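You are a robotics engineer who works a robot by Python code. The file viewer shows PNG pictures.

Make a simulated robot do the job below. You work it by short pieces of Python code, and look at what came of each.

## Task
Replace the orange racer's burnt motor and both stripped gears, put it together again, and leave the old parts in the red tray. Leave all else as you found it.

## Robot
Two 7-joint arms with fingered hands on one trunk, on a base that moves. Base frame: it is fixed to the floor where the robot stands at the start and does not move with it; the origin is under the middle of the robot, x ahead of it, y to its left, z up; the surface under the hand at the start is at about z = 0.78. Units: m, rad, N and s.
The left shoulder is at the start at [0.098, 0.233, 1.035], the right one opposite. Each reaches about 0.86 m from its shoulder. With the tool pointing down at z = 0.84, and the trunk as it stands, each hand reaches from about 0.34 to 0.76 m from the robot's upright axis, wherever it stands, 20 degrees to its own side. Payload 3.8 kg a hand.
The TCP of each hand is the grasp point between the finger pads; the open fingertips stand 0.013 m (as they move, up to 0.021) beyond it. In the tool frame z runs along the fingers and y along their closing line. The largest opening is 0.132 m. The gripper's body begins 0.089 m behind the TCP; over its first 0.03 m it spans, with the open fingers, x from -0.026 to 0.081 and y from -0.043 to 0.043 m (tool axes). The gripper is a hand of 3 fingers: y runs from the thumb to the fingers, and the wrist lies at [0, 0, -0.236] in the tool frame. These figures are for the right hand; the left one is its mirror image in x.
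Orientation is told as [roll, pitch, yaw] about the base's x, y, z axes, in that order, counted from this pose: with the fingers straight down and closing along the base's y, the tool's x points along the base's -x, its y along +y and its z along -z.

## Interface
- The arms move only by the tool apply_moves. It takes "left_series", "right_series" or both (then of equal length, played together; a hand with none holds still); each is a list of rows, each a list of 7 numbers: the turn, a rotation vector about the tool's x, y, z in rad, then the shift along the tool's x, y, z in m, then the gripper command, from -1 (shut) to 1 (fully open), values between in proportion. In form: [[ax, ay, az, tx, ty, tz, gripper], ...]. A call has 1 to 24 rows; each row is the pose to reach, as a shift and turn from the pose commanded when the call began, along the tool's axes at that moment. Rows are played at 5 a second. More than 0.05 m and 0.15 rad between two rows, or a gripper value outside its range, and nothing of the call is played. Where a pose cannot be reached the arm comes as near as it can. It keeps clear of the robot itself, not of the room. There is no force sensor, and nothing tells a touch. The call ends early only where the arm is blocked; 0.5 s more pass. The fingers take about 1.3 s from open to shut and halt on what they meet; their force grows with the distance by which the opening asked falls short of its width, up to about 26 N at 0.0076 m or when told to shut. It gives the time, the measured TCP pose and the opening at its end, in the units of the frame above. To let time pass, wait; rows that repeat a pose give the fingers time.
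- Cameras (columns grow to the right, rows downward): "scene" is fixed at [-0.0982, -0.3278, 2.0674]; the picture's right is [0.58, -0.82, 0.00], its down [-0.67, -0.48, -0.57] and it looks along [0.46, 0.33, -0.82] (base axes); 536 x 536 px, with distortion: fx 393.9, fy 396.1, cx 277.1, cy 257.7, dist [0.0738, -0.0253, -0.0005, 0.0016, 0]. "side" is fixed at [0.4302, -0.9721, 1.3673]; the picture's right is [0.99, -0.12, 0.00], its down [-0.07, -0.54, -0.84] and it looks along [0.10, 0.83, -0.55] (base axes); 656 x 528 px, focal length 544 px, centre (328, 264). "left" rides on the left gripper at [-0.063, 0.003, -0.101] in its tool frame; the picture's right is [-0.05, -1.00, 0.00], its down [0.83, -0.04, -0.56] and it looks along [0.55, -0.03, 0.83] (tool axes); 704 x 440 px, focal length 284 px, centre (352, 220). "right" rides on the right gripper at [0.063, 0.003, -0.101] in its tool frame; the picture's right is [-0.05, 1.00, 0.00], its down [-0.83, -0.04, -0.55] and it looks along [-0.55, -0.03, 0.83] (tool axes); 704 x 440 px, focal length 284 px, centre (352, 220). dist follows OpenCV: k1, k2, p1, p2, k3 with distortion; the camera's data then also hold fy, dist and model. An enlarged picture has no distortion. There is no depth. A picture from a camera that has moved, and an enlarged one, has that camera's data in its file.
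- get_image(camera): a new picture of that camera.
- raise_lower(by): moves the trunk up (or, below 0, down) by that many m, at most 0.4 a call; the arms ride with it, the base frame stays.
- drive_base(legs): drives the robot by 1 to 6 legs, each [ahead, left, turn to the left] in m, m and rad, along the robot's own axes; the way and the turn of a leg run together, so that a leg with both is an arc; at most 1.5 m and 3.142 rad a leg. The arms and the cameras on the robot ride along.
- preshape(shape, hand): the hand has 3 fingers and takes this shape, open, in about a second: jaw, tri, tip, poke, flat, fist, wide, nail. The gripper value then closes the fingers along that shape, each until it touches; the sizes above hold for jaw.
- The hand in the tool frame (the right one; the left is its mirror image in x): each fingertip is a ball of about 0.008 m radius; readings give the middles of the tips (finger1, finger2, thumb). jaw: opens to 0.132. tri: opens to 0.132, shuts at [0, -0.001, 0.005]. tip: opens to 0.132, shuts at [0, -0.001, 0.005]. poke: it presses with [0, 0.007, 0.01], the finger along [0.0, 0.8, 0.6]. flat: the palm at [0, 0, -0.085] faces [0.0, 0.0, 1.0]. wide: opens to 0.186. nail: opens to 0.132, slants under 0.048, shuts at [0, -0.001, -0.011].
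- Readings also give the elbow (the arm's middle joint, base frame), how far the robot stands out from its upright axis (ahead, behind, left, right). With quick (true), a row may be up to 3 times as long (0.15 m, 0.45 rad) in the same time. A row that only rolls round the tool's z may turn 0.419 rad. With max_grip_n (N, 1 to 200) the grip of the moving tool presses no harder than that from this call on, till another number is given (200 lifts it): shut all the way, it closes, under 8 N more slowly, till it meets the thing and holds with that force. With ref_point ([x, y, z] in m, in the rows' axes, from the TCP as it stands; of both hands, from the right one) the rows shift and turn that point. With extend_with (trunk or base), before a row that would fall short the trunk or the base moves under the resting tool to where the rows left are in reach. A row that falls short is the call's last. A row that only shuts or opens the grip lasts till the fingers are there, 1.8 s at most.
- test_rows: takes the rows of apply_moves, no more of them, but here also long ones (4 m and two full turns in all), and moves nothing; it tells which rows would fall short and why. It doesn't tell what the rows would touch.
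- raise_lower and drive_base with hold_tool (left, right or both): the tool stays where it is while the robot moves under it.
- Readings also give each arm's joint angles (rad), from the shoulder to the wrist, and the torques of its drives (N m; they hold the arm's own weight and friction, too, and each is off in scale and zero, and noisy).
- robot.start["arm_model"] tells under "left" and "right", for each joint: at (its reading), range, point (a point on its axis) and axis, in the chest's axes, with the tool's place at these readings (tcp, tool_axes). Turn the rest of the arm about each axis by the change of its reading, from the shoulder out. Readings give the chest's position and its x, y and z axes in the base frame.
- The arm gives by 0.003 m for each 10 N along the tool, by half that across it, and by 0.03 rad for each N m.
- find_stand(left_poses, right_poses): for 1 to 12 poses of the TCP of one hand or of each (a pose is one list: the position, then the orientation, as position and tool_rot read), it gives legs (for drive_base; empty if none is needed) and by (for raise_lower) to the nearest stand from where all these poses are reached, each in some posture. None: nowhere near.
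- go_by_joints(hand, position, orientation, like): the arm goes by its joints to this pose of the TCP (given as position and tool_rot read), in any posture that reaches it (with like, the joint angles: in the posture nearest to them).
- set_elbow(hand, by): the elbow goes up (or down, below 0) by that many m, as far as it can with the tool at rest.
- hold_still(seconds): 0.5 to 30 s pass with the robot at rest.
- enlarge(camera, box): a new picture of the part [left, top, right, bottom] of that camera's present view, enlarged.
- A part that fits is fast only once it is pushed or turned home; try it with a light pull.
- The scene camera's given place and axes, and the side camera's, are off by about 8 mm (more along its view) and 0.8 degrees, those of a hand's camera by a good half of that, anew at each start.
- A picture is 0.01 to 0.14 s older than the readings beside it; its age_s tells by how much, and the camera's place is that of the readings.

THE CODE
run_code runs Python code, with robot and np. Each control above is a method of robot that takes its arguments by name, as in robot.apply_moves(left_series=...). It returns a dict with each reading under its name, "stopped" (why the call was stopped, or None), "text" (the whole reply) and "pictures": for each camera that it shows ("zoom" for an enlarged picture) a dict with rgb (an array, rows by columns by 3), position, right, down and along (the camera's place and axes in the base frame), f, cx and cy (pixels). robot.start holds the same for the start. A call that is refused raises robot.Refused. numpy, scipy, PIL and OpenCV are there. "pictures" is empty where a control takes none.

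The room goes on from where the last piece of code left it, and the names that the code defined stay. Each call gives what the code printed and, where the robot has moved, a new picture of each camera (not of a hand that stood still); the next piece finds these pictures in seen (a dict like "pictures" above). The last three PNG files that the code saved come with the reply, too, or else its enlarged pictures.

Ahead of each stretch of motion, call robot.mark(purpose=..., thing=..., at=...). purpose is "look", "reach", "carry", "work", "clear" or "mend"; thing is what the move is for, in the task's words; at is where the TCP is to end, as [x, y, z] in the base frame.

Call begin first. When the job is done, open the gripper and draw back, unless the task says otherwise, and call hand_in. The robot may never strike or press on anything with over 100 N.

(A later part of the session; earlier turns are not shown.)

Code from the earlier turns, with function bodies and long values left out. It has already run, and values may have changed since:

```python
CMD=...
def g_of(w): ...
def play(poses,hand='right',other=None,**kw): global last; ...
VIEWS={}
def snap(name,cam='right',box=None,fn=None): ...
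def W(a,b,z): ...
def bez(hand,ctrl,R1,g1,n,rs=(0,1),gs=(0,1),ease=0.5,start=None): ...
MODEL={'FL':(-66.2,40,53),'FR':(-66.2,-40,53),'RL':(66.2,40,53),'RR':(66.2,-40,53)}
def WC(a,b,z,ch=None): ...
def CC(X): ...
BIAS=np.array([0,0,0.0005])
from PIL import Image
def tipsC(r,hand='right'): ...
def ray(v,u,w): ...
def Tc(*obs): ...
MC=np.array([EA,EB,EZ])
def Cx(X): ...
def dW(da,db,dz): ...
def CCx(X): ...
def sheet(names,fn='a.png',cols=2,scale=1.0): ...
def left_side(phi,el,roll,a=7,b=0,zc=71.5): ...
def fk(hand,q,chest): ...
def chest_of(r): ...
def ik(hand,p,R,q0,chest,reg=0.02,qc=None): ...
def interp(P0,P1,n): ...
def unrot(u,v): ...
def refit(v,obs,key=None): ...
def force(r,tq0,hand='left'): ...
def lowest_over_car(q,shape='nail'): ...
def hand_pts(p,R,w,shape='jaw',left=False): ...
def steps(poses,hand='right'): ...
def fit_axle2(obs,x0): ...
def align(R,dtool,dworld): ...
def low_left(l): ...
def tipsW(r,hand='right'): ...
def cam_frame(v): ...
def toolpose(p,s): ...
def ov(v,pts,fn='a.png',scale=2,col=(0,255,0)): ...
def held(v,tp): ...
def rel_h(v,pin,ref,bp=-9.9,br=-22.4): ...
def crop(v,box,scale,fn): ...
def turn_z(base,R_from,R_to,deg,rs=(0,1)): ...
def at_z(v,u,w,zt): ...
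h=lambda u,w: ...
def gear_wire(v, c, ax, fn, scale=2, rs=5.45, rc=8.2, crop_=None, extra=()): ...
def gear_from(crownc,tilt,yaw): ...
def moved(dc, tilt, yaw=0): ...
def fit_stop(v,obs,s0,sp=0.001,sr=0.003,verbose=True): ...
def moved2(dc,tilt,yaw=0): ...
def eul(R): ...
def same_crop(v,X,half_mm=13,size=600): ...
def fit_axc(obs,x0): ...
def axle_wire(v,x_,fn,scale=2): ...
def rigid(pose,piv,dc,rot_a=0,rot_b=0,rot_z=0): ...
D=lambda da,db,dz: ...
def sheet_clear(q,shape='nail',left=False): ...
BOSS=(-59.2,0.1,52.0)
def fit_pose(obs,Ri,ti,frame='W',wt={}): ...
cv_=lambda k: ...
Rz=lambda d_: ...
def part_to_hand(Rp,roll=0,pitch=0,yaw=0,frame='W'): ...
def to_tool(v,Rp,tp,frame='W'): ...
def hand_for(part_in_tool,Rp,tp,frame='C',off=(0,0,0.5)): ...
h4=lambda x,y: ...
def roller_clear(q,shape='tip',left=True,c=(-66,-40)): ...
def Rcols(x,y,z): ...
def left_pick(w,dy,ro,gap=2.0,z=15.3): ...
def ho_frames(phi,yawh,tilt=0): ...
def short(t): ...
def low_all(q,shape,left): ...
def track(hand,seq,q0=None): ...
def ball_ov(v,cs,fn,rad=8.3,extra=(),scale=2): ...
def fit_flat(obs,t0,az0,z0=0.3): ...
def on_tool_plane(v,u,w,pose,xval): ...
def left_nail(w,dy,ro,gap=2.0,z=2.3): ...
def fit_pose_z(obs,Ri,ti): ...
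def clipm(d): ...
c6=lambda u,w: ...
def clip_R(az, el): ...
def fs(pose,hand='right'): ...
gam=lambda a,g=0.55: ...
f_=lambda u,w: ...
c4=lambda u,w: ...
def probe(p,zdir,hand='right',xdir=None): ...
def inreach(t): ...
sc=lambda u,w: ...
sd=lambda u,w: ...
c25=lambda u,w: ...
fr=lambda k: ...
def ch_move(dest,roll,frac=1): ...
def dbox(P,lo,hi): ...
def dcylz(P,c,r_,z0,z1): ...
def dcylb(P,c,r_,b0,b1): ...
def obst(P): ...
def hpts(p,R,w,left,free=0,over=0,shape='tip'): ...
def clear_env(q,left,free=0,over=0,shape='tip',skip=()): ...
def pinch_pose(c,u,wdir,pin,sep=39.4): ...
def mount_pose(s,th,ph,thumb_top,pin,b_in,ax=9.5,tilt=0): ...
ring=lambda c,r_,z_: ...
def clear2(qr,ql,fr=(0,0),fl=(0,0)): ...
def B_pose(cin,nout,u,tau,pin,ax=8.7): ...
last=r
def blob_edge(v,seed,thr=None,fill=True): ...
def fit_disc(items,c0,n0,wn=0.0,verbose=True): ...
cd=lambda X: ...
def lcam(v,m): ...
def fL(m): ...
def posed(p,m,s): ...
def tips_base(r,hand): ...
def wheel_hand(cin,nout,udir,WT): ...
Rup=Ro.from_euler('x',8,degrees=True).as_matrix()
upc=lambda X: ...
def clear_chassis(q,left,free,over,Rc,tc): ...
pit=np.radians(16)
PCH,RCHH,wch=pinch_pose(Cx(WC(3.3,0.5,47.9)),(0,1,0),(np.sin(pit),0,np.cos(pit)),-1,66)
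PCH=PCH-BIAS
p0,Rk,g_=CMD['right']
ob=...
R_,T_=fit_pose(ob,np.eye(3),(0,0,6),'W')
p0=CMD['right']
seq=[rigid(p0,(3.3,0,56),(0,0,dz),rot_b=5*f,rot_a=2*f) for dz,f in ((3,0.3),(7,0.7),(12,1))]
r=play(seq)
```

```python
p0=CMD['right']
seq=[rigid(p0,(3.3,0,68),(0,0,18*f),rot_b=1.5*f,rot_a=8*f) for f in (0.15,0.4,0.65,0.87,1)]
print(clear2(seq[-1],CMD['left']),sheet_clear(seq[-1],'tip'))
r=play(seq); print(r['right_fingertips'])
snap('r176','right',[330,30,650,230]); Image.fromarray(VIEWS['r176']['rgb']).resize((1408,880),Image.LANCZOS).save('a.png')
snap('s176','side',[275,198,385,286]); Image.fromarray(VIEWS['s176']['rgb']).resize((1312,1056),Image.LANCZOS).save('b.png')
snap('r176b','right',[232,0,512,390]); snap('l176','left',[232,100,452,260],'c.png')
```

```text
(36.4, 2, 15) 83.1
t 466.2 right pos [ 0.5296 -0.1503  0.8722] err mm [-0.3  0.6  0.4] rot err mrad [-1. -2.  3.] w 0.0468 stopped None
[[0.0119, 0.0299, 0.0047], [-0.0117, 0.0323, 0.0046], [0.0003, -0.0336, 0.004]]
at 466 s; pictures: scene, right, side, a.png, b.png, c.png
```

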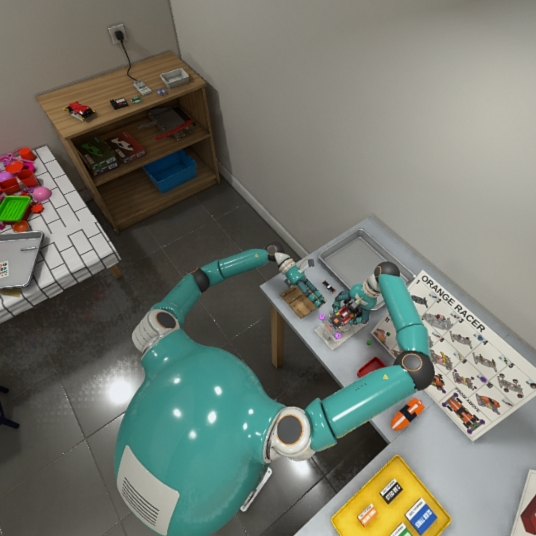

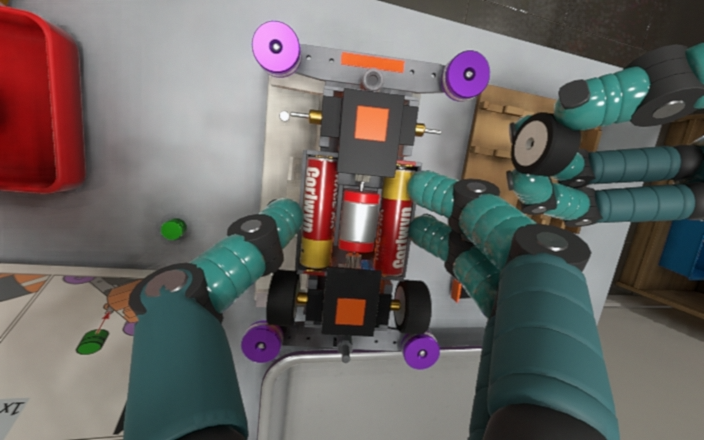

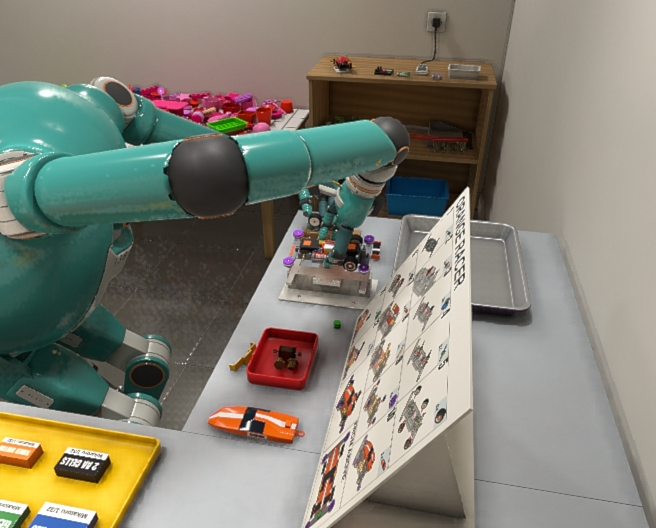

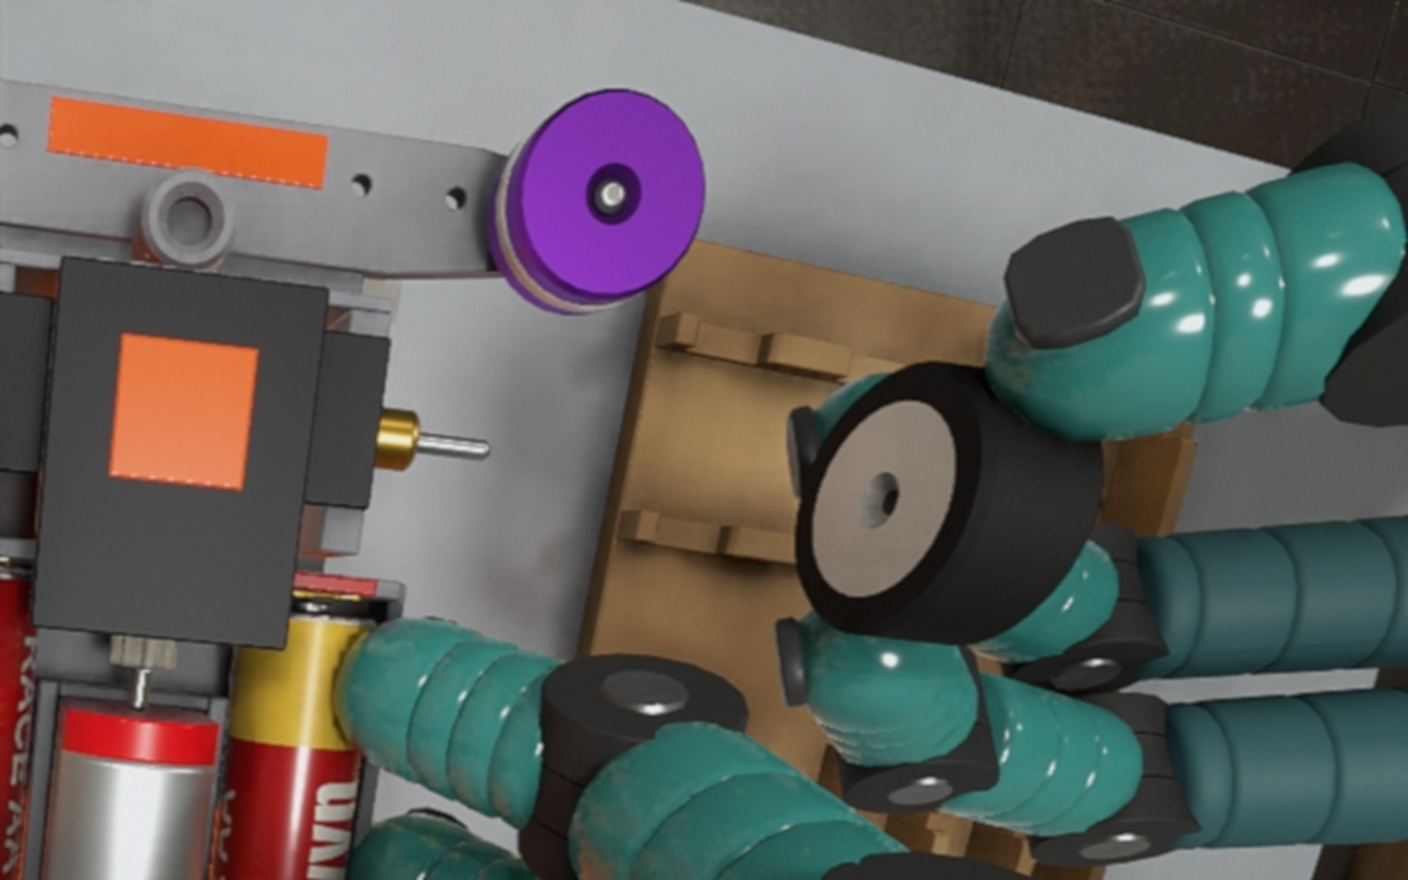

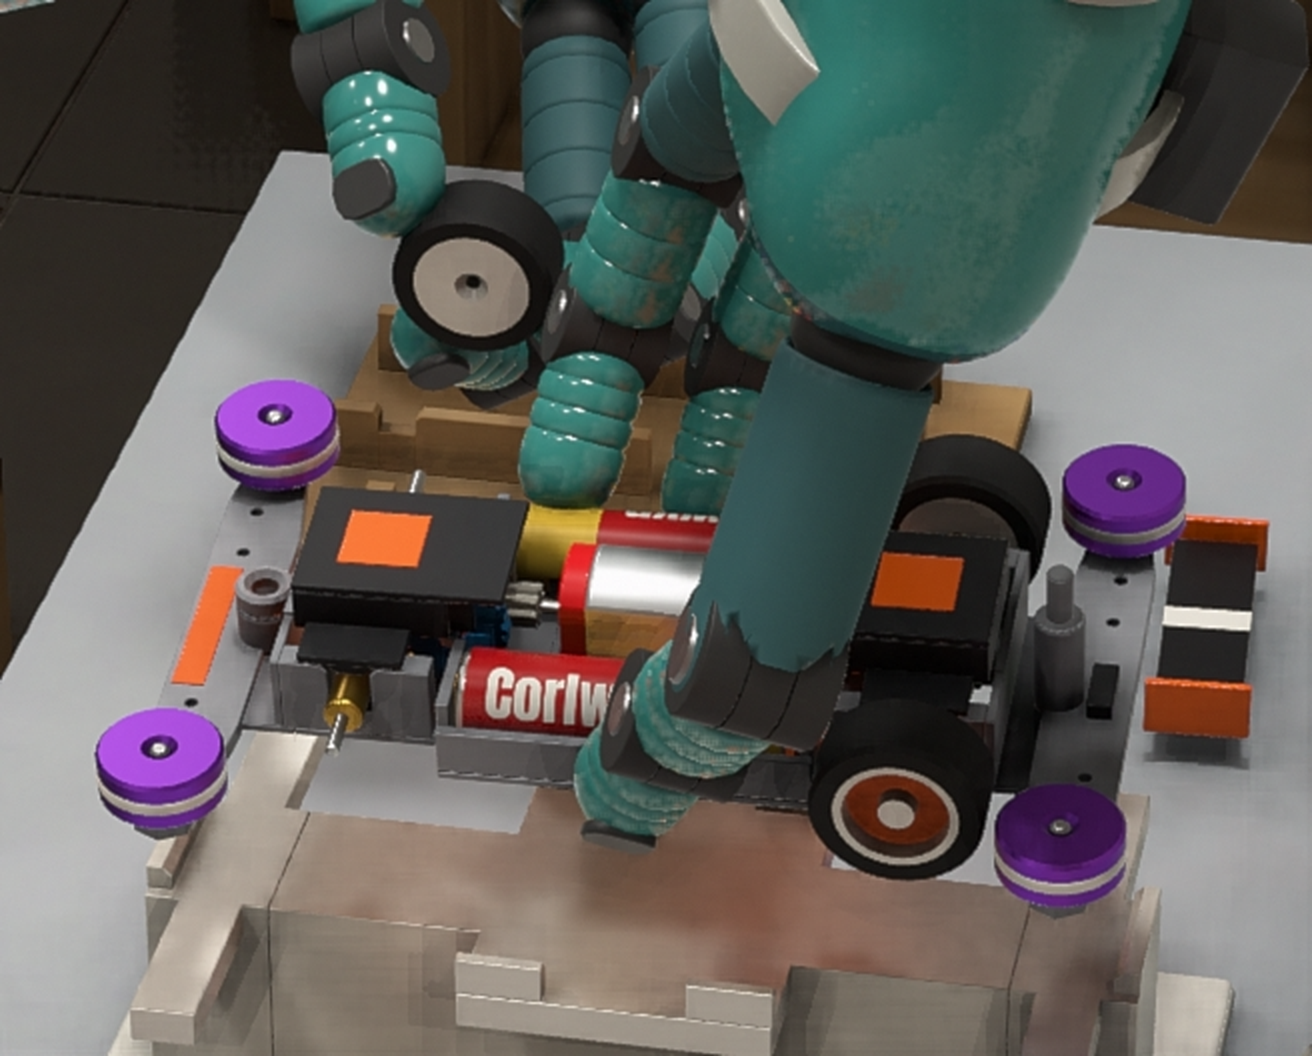

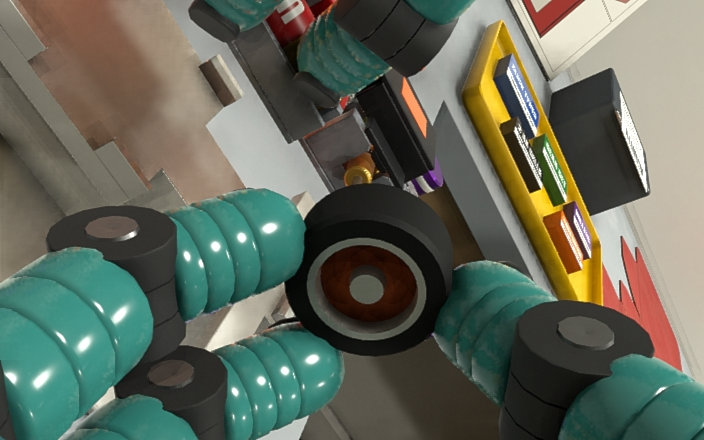

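```python
ob=[('r176',MODEL['FL'],*h(611,193)),('r176',BOSS,*h(188,217)),('r176',(-42.1,33,49.5),*h(488,450)),('r176',(-67,18,43.3),*h(360,184)),('r176',(-34,6.1,62.8),*h(243,489)),('r176',(-46.4,-6.1,62.8),*h(122,334)),
 ('s176',MODEL['FR'],*h(159,747)),('s176',MODEL['FL'],*h(275,415)),('s176',MODEL['RR'],*h(1059,826)),('s176',MODEL['RL'],*h(1124,481)),('s176',BOSS,*h(263,587)),('s176',(-42.1,33,49.5),*h(419,474)),('s176',(-42.1,-33,49.5),*h(333,746))]
RCU,TCU=fit_pose(ob,np.eye(3),(0,0,38),'W')
tip=Tc(('r176',*h(488,450)),('s176',*h(419,474))); print('tip',tip,TCU+RCU@np.array([-42.1,33,49.5]))
er=blob_edge('r176',(445,220),thr=75); es=blob_edge('s176',(220,143),thr=90)
cw,nw=fit_disc([('r176',er,9.2,0),('s176',es,9.2,0)],upc((-42.1,68,49.5)),Rup[:,1])
print('planned',upc((-42.1,68,49.5)),Rup[:,1],'axle dir',RCU[:,1])
WL_T=(CMD['left'][1].T@(W(*cw)-CMD['left'][0])*1000,CMD['left'][1].T@MC.T@nw); print(WL_T)
th=np.radians(42); ud=RCU@np.array([np.cos(th),0,-np.sin(th)]); AXT=tip[0]; AXD=RCU[:,1]
for d in (8,0,-7):
    pB,RBm=wheel_hand(AXT+d*AXD,AXD,ud,WL_T); qB=(pB,RBm,g_of(0.021)); qo=(pB,RBm,g_of(0.030))
    print(d,clear_chassis(qB,True,1,6,RCU,TCU),clear2((CMD['right'][0],CMD['right'][1],g_of(0.048)),qB,(1,2),(1,6)),clear_env(qo,True,skip=('roller','bay','batt','cover','bumper','rwheel','post')))
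f1=Cx(tips_base(last,'right')[0]); print('right free finger in chassis',RCU.T@(f1-TCU))
```

```text
t [ 0.29  8.64 38.23] zyx [ 0.8 -0.8  8.2] res [ 1. -1.  1. -0. -0. -1.  0. -1. -1.  1. -0. -3.  1.  0.  1.  1.  2. -1.  2.  1.  2. -0.  1.  1.  0.  1.]
tip (array([-43.1,  33.6,  91.5]), [0.3, 0.3]) [-42.9174  33.6865  91.3101]
centre [-41.8   66.99 106.59] axis [-0.018  0.991  0.133] rms 0.22
planned [-42.1886  67.6784 103.9453] [0.     0.9903 0.1392] axle dir [-0.0158  0.9898  0.1418]
(array([-7.2977, -0.5642, 14.823 ]), array([ 0.0169,  0.1062, -0.9942]))
8 [('roller', 1.1), ('nut', 7.3)] (19.5, 0, 15) [('xbar', 23.0), ('rack', 28.5), ('deck', 33.2)]
0 [('roller', 0.9), ('nut', 3.8)] (14.0, 0, 15) [('xbar', 19.8), ('rack', 27.4), ('deck', 27.7)]
-7 [('roller', 0.9), ('nut', 3.5)] (10.3, 0, 15) [('xbar', 17.7), ('deck', 23.8), ('rack', 26.9)]
right free finger in chassis [-17.9884  26.5987  57.9296]
at 466 s; pictures: none, as the robot has not moved
```

```python
th=np.radians(41); ud=RCU@np.array([np.cos(th),0,-np.sin(th)])
pB,RBm=wheel_hand(AXT+4*AXD,AXD,ud,WL_T)
seq=bez('left',[pB+MC.T@AXD*0.014,pB],RBm,None,7,rs=(0,0.6))
robot.mark(purpose='mend',thing='front wheel',at=[float(x) for x in pB])
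r=play(seq,'left'); tqL=np.array(r['left_joint torques'])
def look_fit(n):
    snap('r%d'%n,'right',[380,70,540,170]); snap('s%d'%n,'side',[290,215,340,255])
    S_=Image.new('RGB',(1408,880+880)); S_.paste(Image.fromarray(VIEWS['r%d'%n]['rgb']).resize((1408,880),Image.LANCZOS),(0,0)); S_.crop((0,0,1408,880)).save('a.png')
    Image.fromarray(VIEWS['s%d'%n]['rgb']).resize((1312,1056),Image.LANCZOS).save('b.png')
look_fit(177)
```

```text
t 468.0 left pos [ 0.4991 -0.0858  0.8726] err mm [ 0.2 -0.3  1.2] rot err mrad [-6. -1.  1.] w 0.019 stopped None
at 468 s; pictures: scene, left, side, a.png, b.png
```

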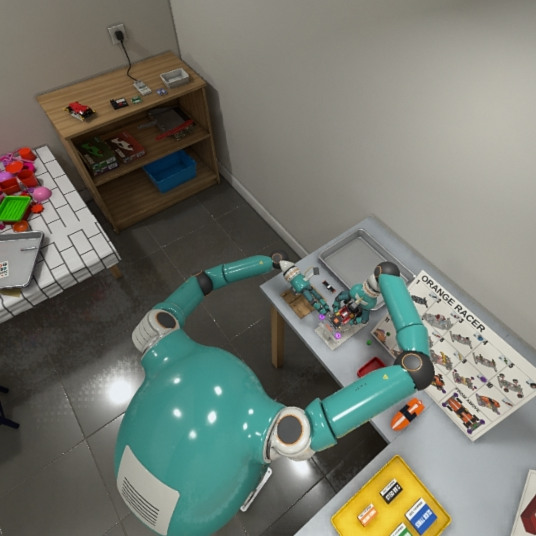

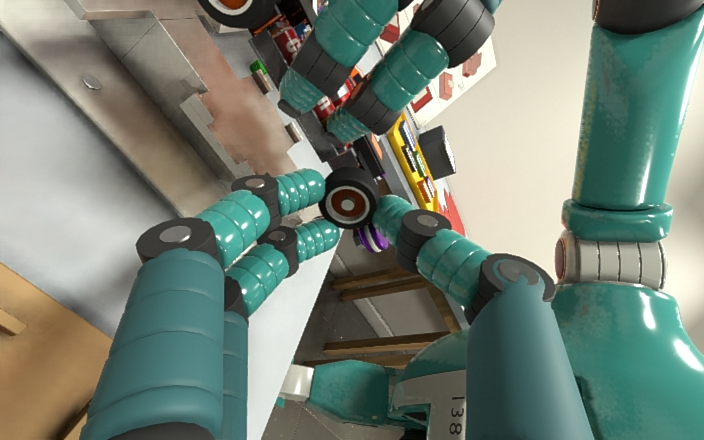

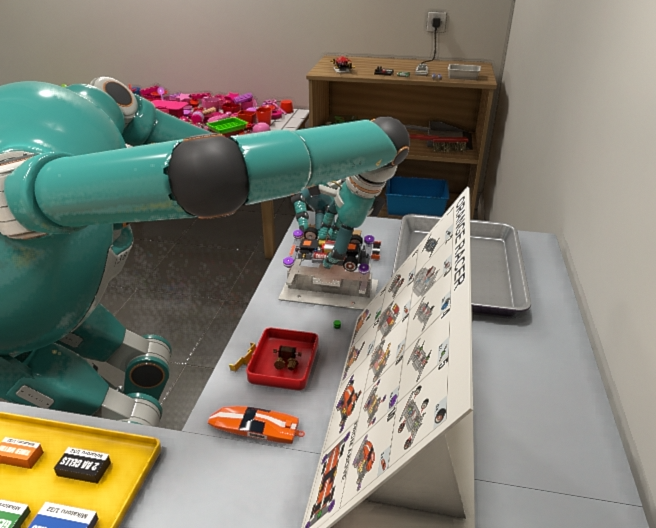

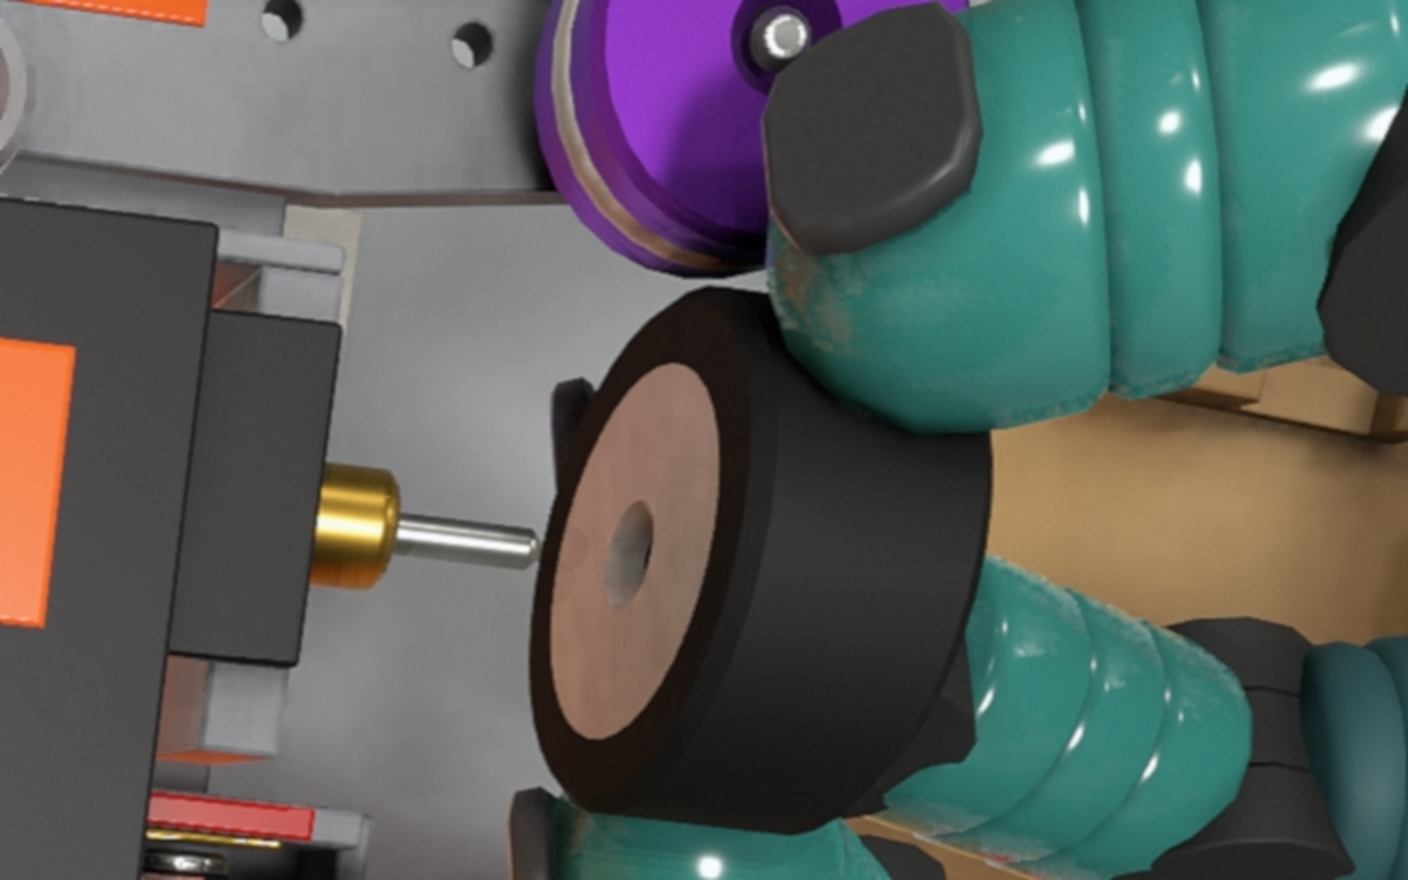

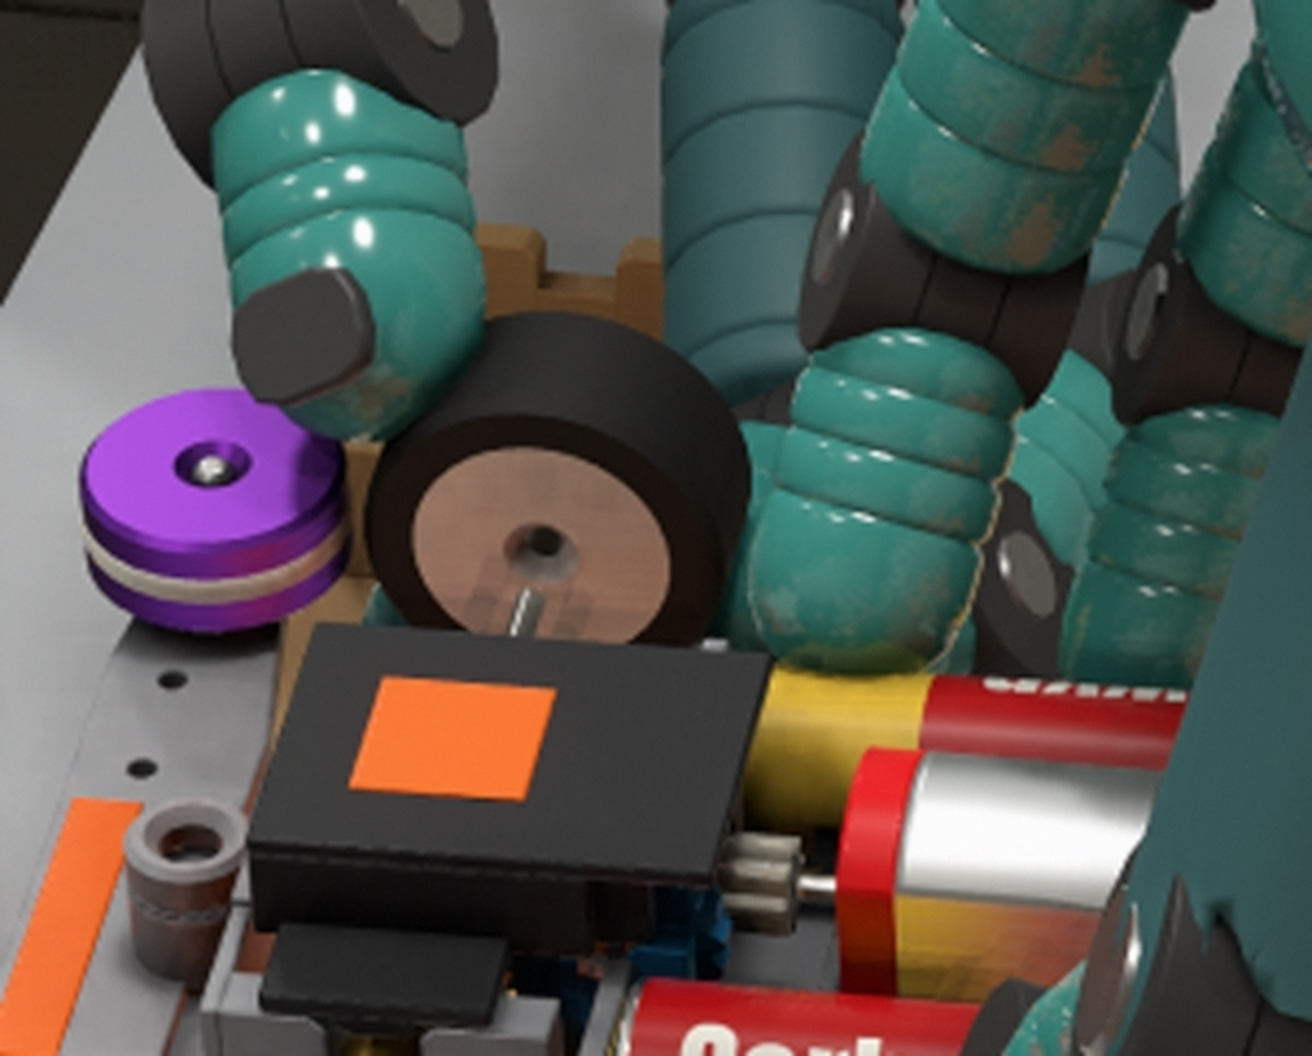

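```python
tp=Tc(('r177',*h(535,549)),('s177',*h(531,595))); hc=Tc(('r177',*h(631,555)),('s177',*h(541,553))); print(tp,hc)
def Tx(*obs):
    A=np.zeros((3,3)); b=np.zeros(3)
    for v,u,w in obs:
        o,d=ray(v,u,w); M=np.eye(3)-np.outer(d,d); A+=M; b+=M@o
    return Cx(np.linalg.solve(A,b))
tp=Tx(('r177',*h(535,549)),('s177',*h(531,595))); hc=Tx(('r177',*h(631,555)),('s177',*h(541,553)))
print('bore - tip in chassis axes',RCU.T@(hc-tp))
er=blob_edge('r177',(335,220),thr=62); cw,nw=fit_disc([('r177',er,9.2,0),('s177',[h(541,553)],0,0)],hc,AXD); print(RCU.T@(cw-tp),RCU.T@nw)
```

```text
(array([-42.9,  33.8,  91.1]), [0.2, 0.2]) (array([-43.3,  38.9,  91.6]), [0.21, 0.21])
bore - tip in chassis axes [-0.3109  5.1019 -0.2124]
centre [-43.15  38.82  91.68] axis [-0.012  0.991  0.135] rms 0.26
[-0.1225  5.0193 -0.1714] [ 0.0039  1.     -0.0066]
at 468 s; pictures: none, as the robot has not moved
```

```python
p0,Rk,g_=CMD['left']; dC=lambda da,db,dz:MC.T@RCU@np.array([da,db,dz])/1000
seq=[(p0+dC(0.2,-d,0.2),Rk,g_) for d in (2,4.3,6.5,8.7,10.5)]
robot.mark(purpose='mend',thing='front wheel',at=[float(x) for x in seq[-1][0]])
r=play(seq,'left'); print(force(r,tqL,'left'),r['left_fingertips']); look_fit(178)
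```

```text
t 469.3 left pos [ 0.4959 -0.0964  0.8705] err mm [-0.2 -0.9  0.4] rot err mrad [-6. -1.  1.] w 0.019 stopped None
[ 0.7 -1.7 -0.4] [[-0.012, 0.0194, 0.0053], [0.0119, 0.0123, 0.0043], [0.0004, -0.0186, 0.0039]]
at 469 s; pictures: scene, left, side, a.png, b.png
```

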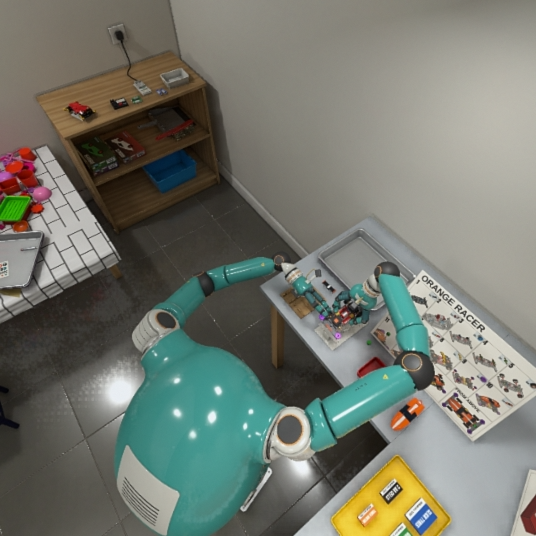

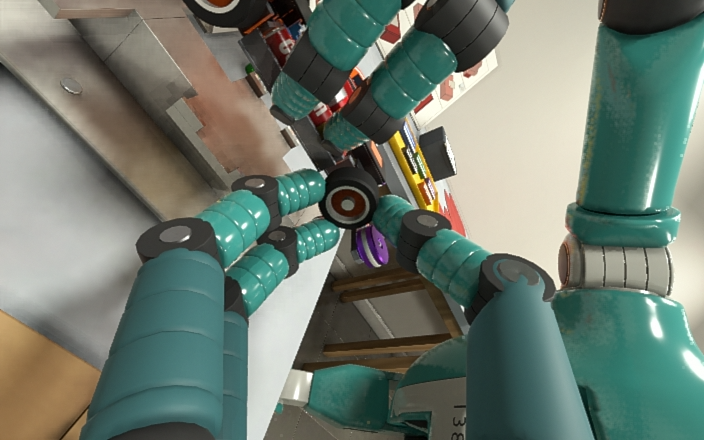

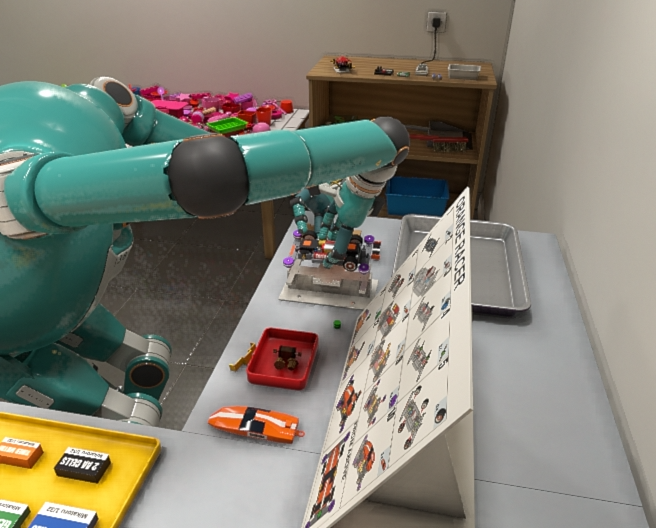

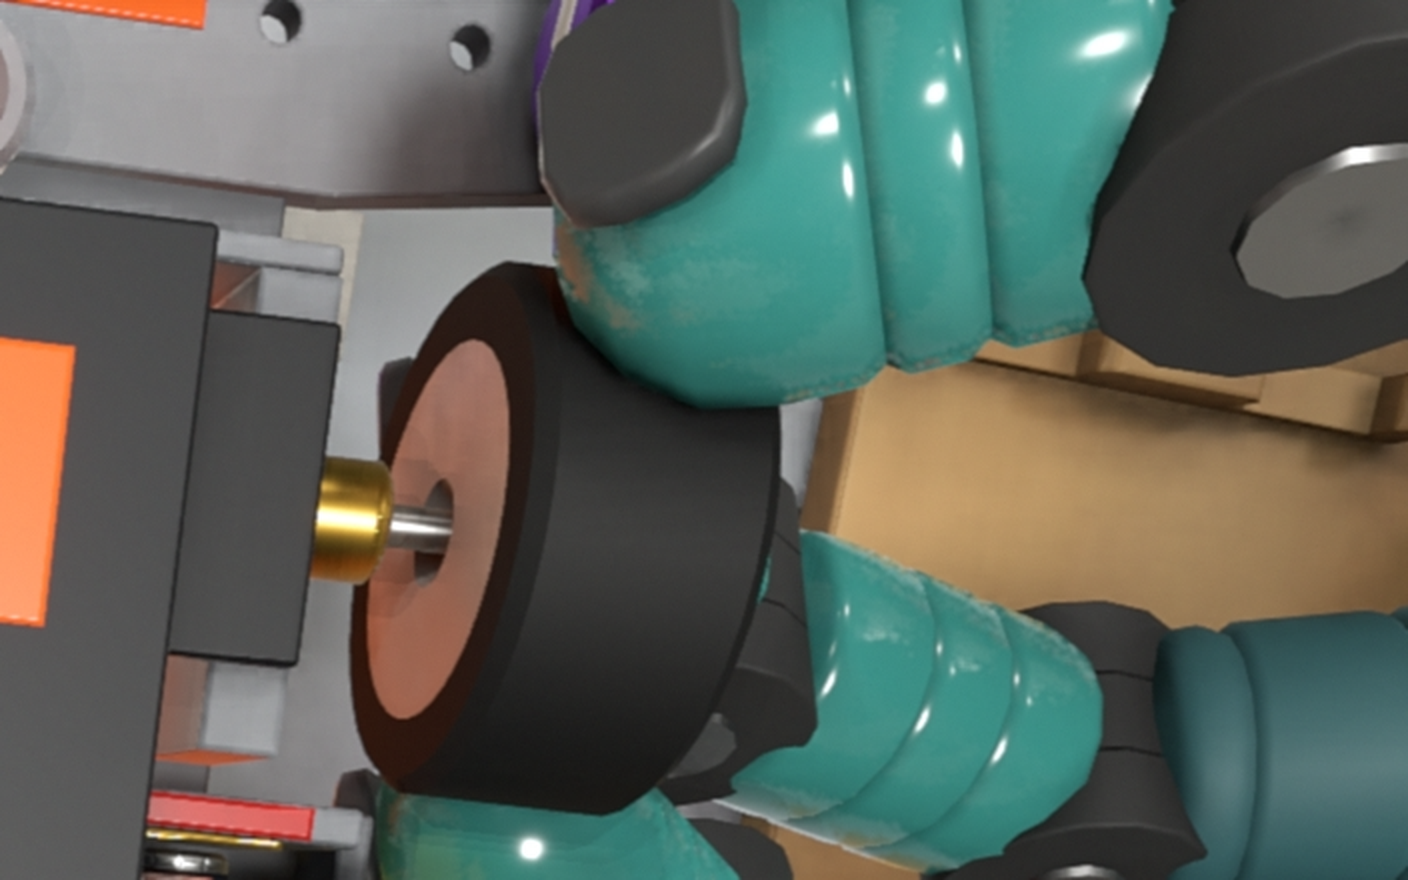

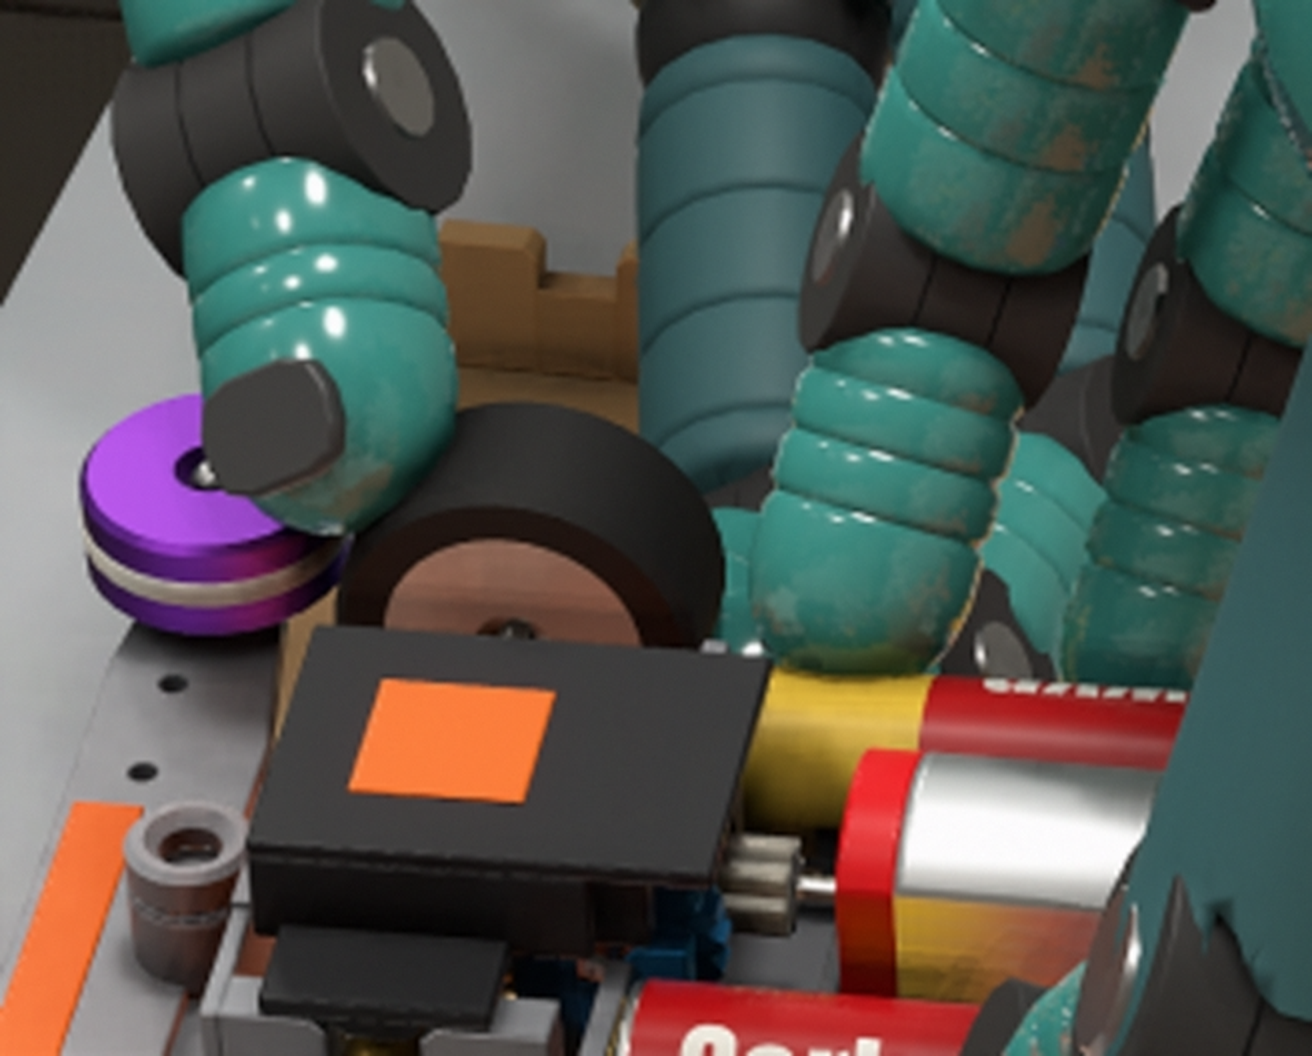

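```python
p0,Rk,g_=CMD['left']
seq=[(p0+dC(0.15,-d,0.15),Rk,g_) for d in (1.8,3.5,5,6)]
robot.mark(purpose='mend',thing='front wheel',at=[float(x) for x in seq[-1][0]])
r=play(seq,'left'); print(force(r,tqL,'left'),r['left_fingertips']); look_fit(179); snap('r179f','right',[232,0,512,390],'c.png')
```

```text
t 470.4 left pos [ 0.4955 -0.1006  0.8705] err mm [0.9 0.7 1.1] rot err mrad [-5. -1.  2.] w 0.019 stopped None
[-0.6 -5.  -0.1] [[-0.012, 0.0194, 0.0053], [0.0119, 0.0123, 0.0043], [0.0004, -0.0186, 0.0039]]
at 470 s; pictures: scene, left, side, a.png, b.png, c.png
```

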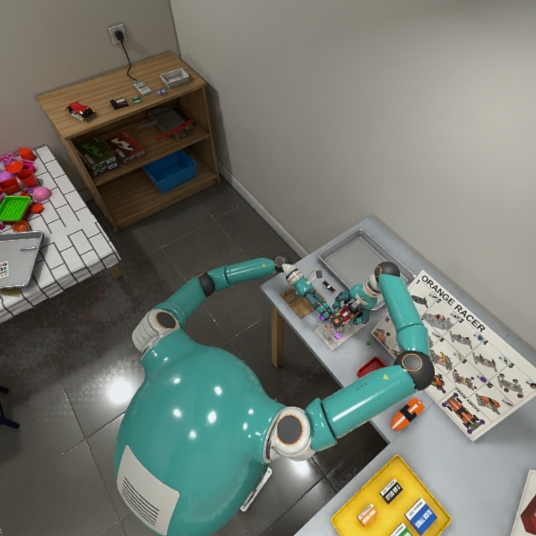

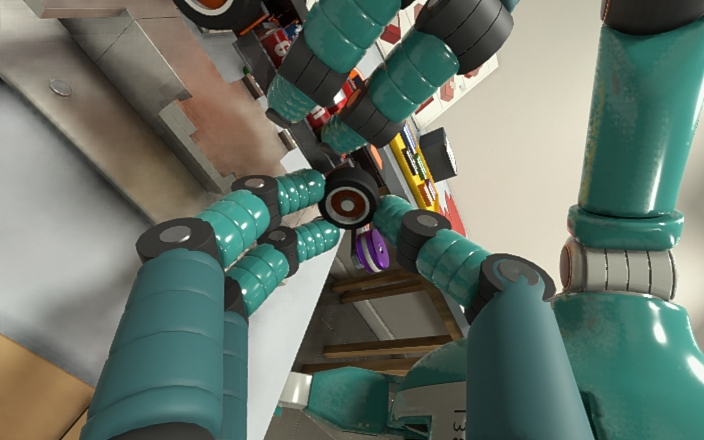

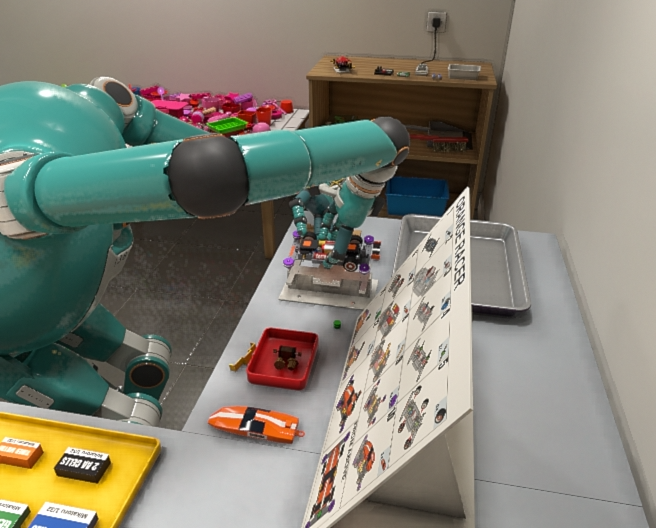

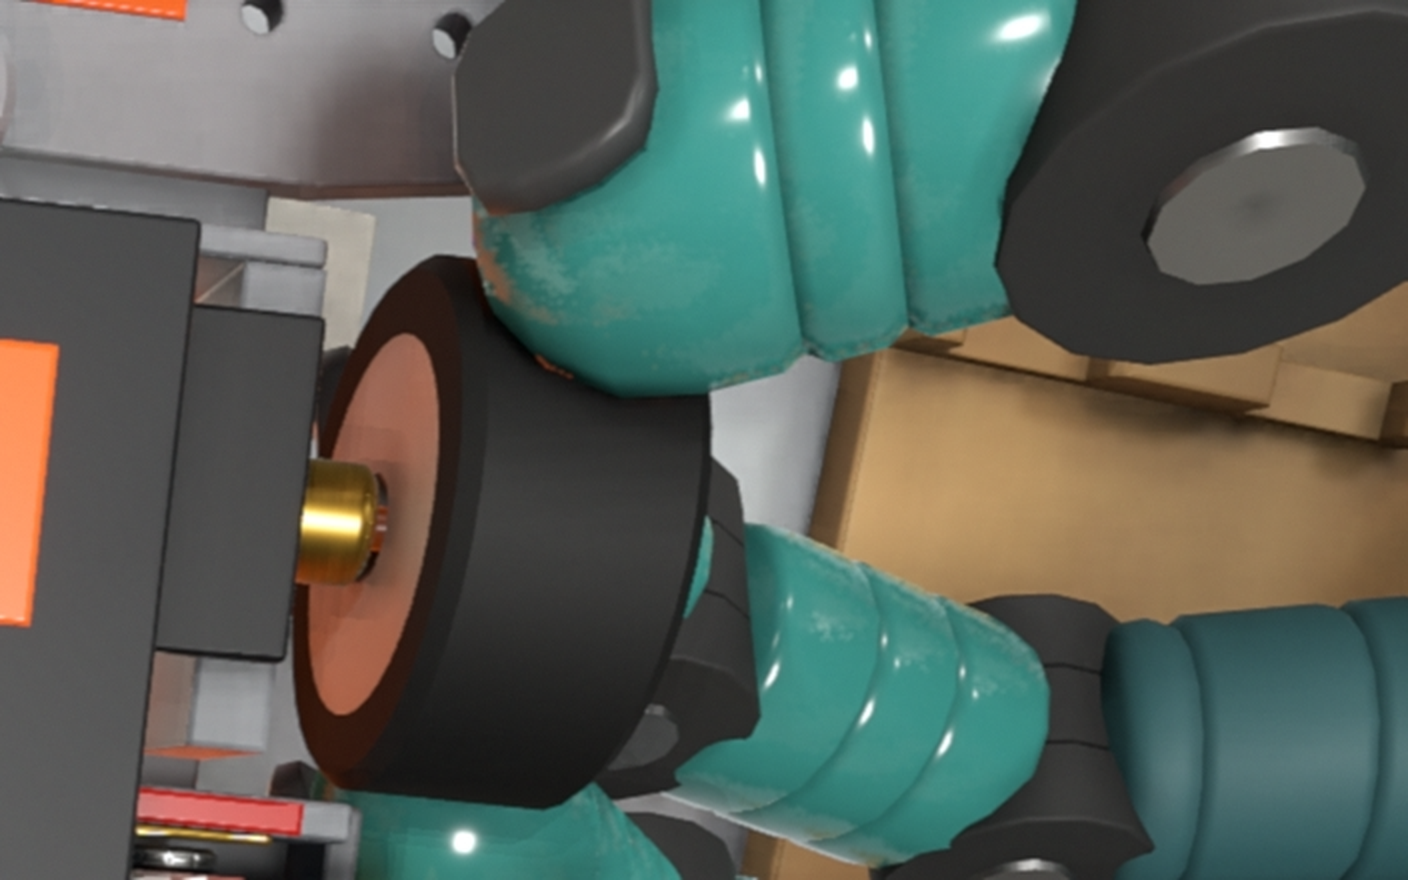

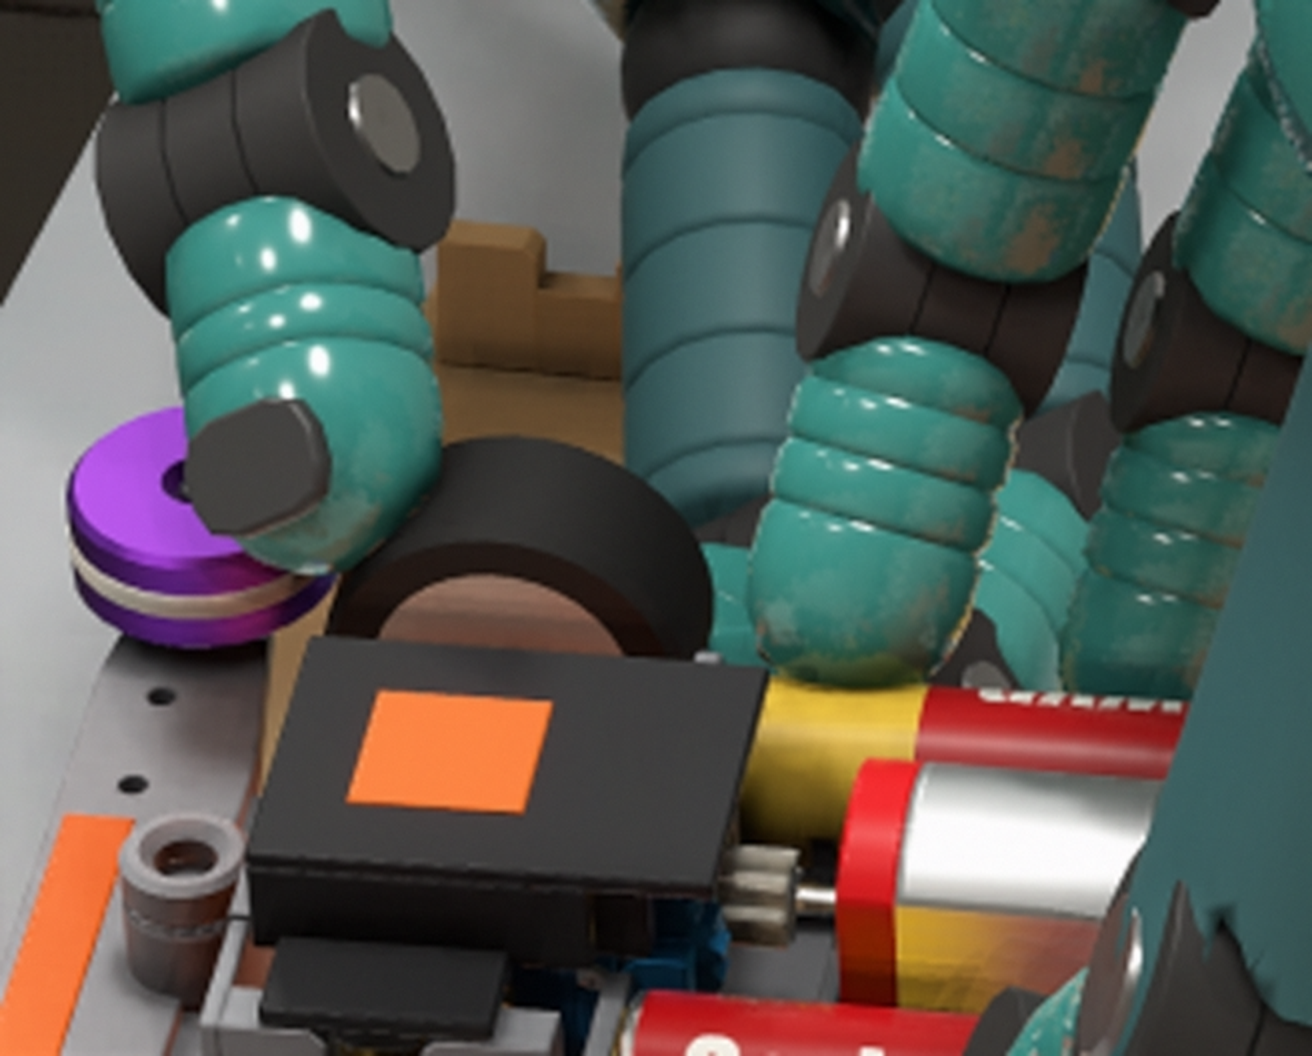

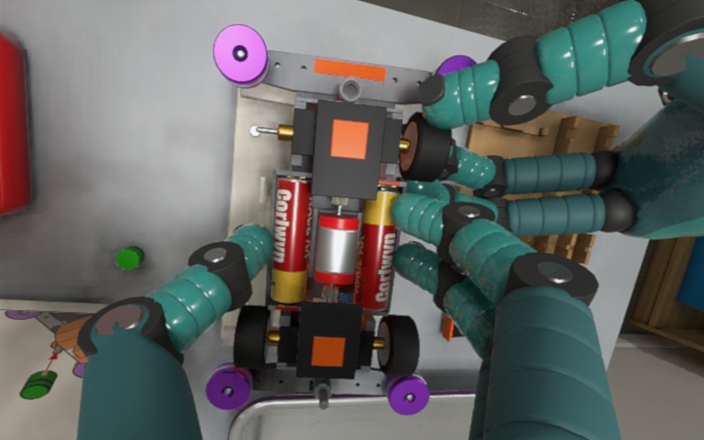

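```python
p0,Rk,g_=CMD['left']; PWH1=p0.copy()
seq=[(p0+dC(0,d,0),Rk,g_) for d in (2.2,4.2,5.6)]
r=play(seq,'left'); print(force(r,tqL,'left'),r['left_fingertips']); look_fit(180)
```

```text
t 471.2 left pos [ 0.4963 -0.0966  0.8703] err mm [ 0.2 -0.6  0.1] rot err mrad [-6. -1.  1.] w 0.0189 stopped None
[-1.3  3.4  0.1] [[-0.012, 0.0194, 0.0053], [0.0119, 0.0123, 0.0043], [0.0004, -0.0186, 0.0039]]
at 471 s; pictures: scene, left, side, a.png, b.png
```

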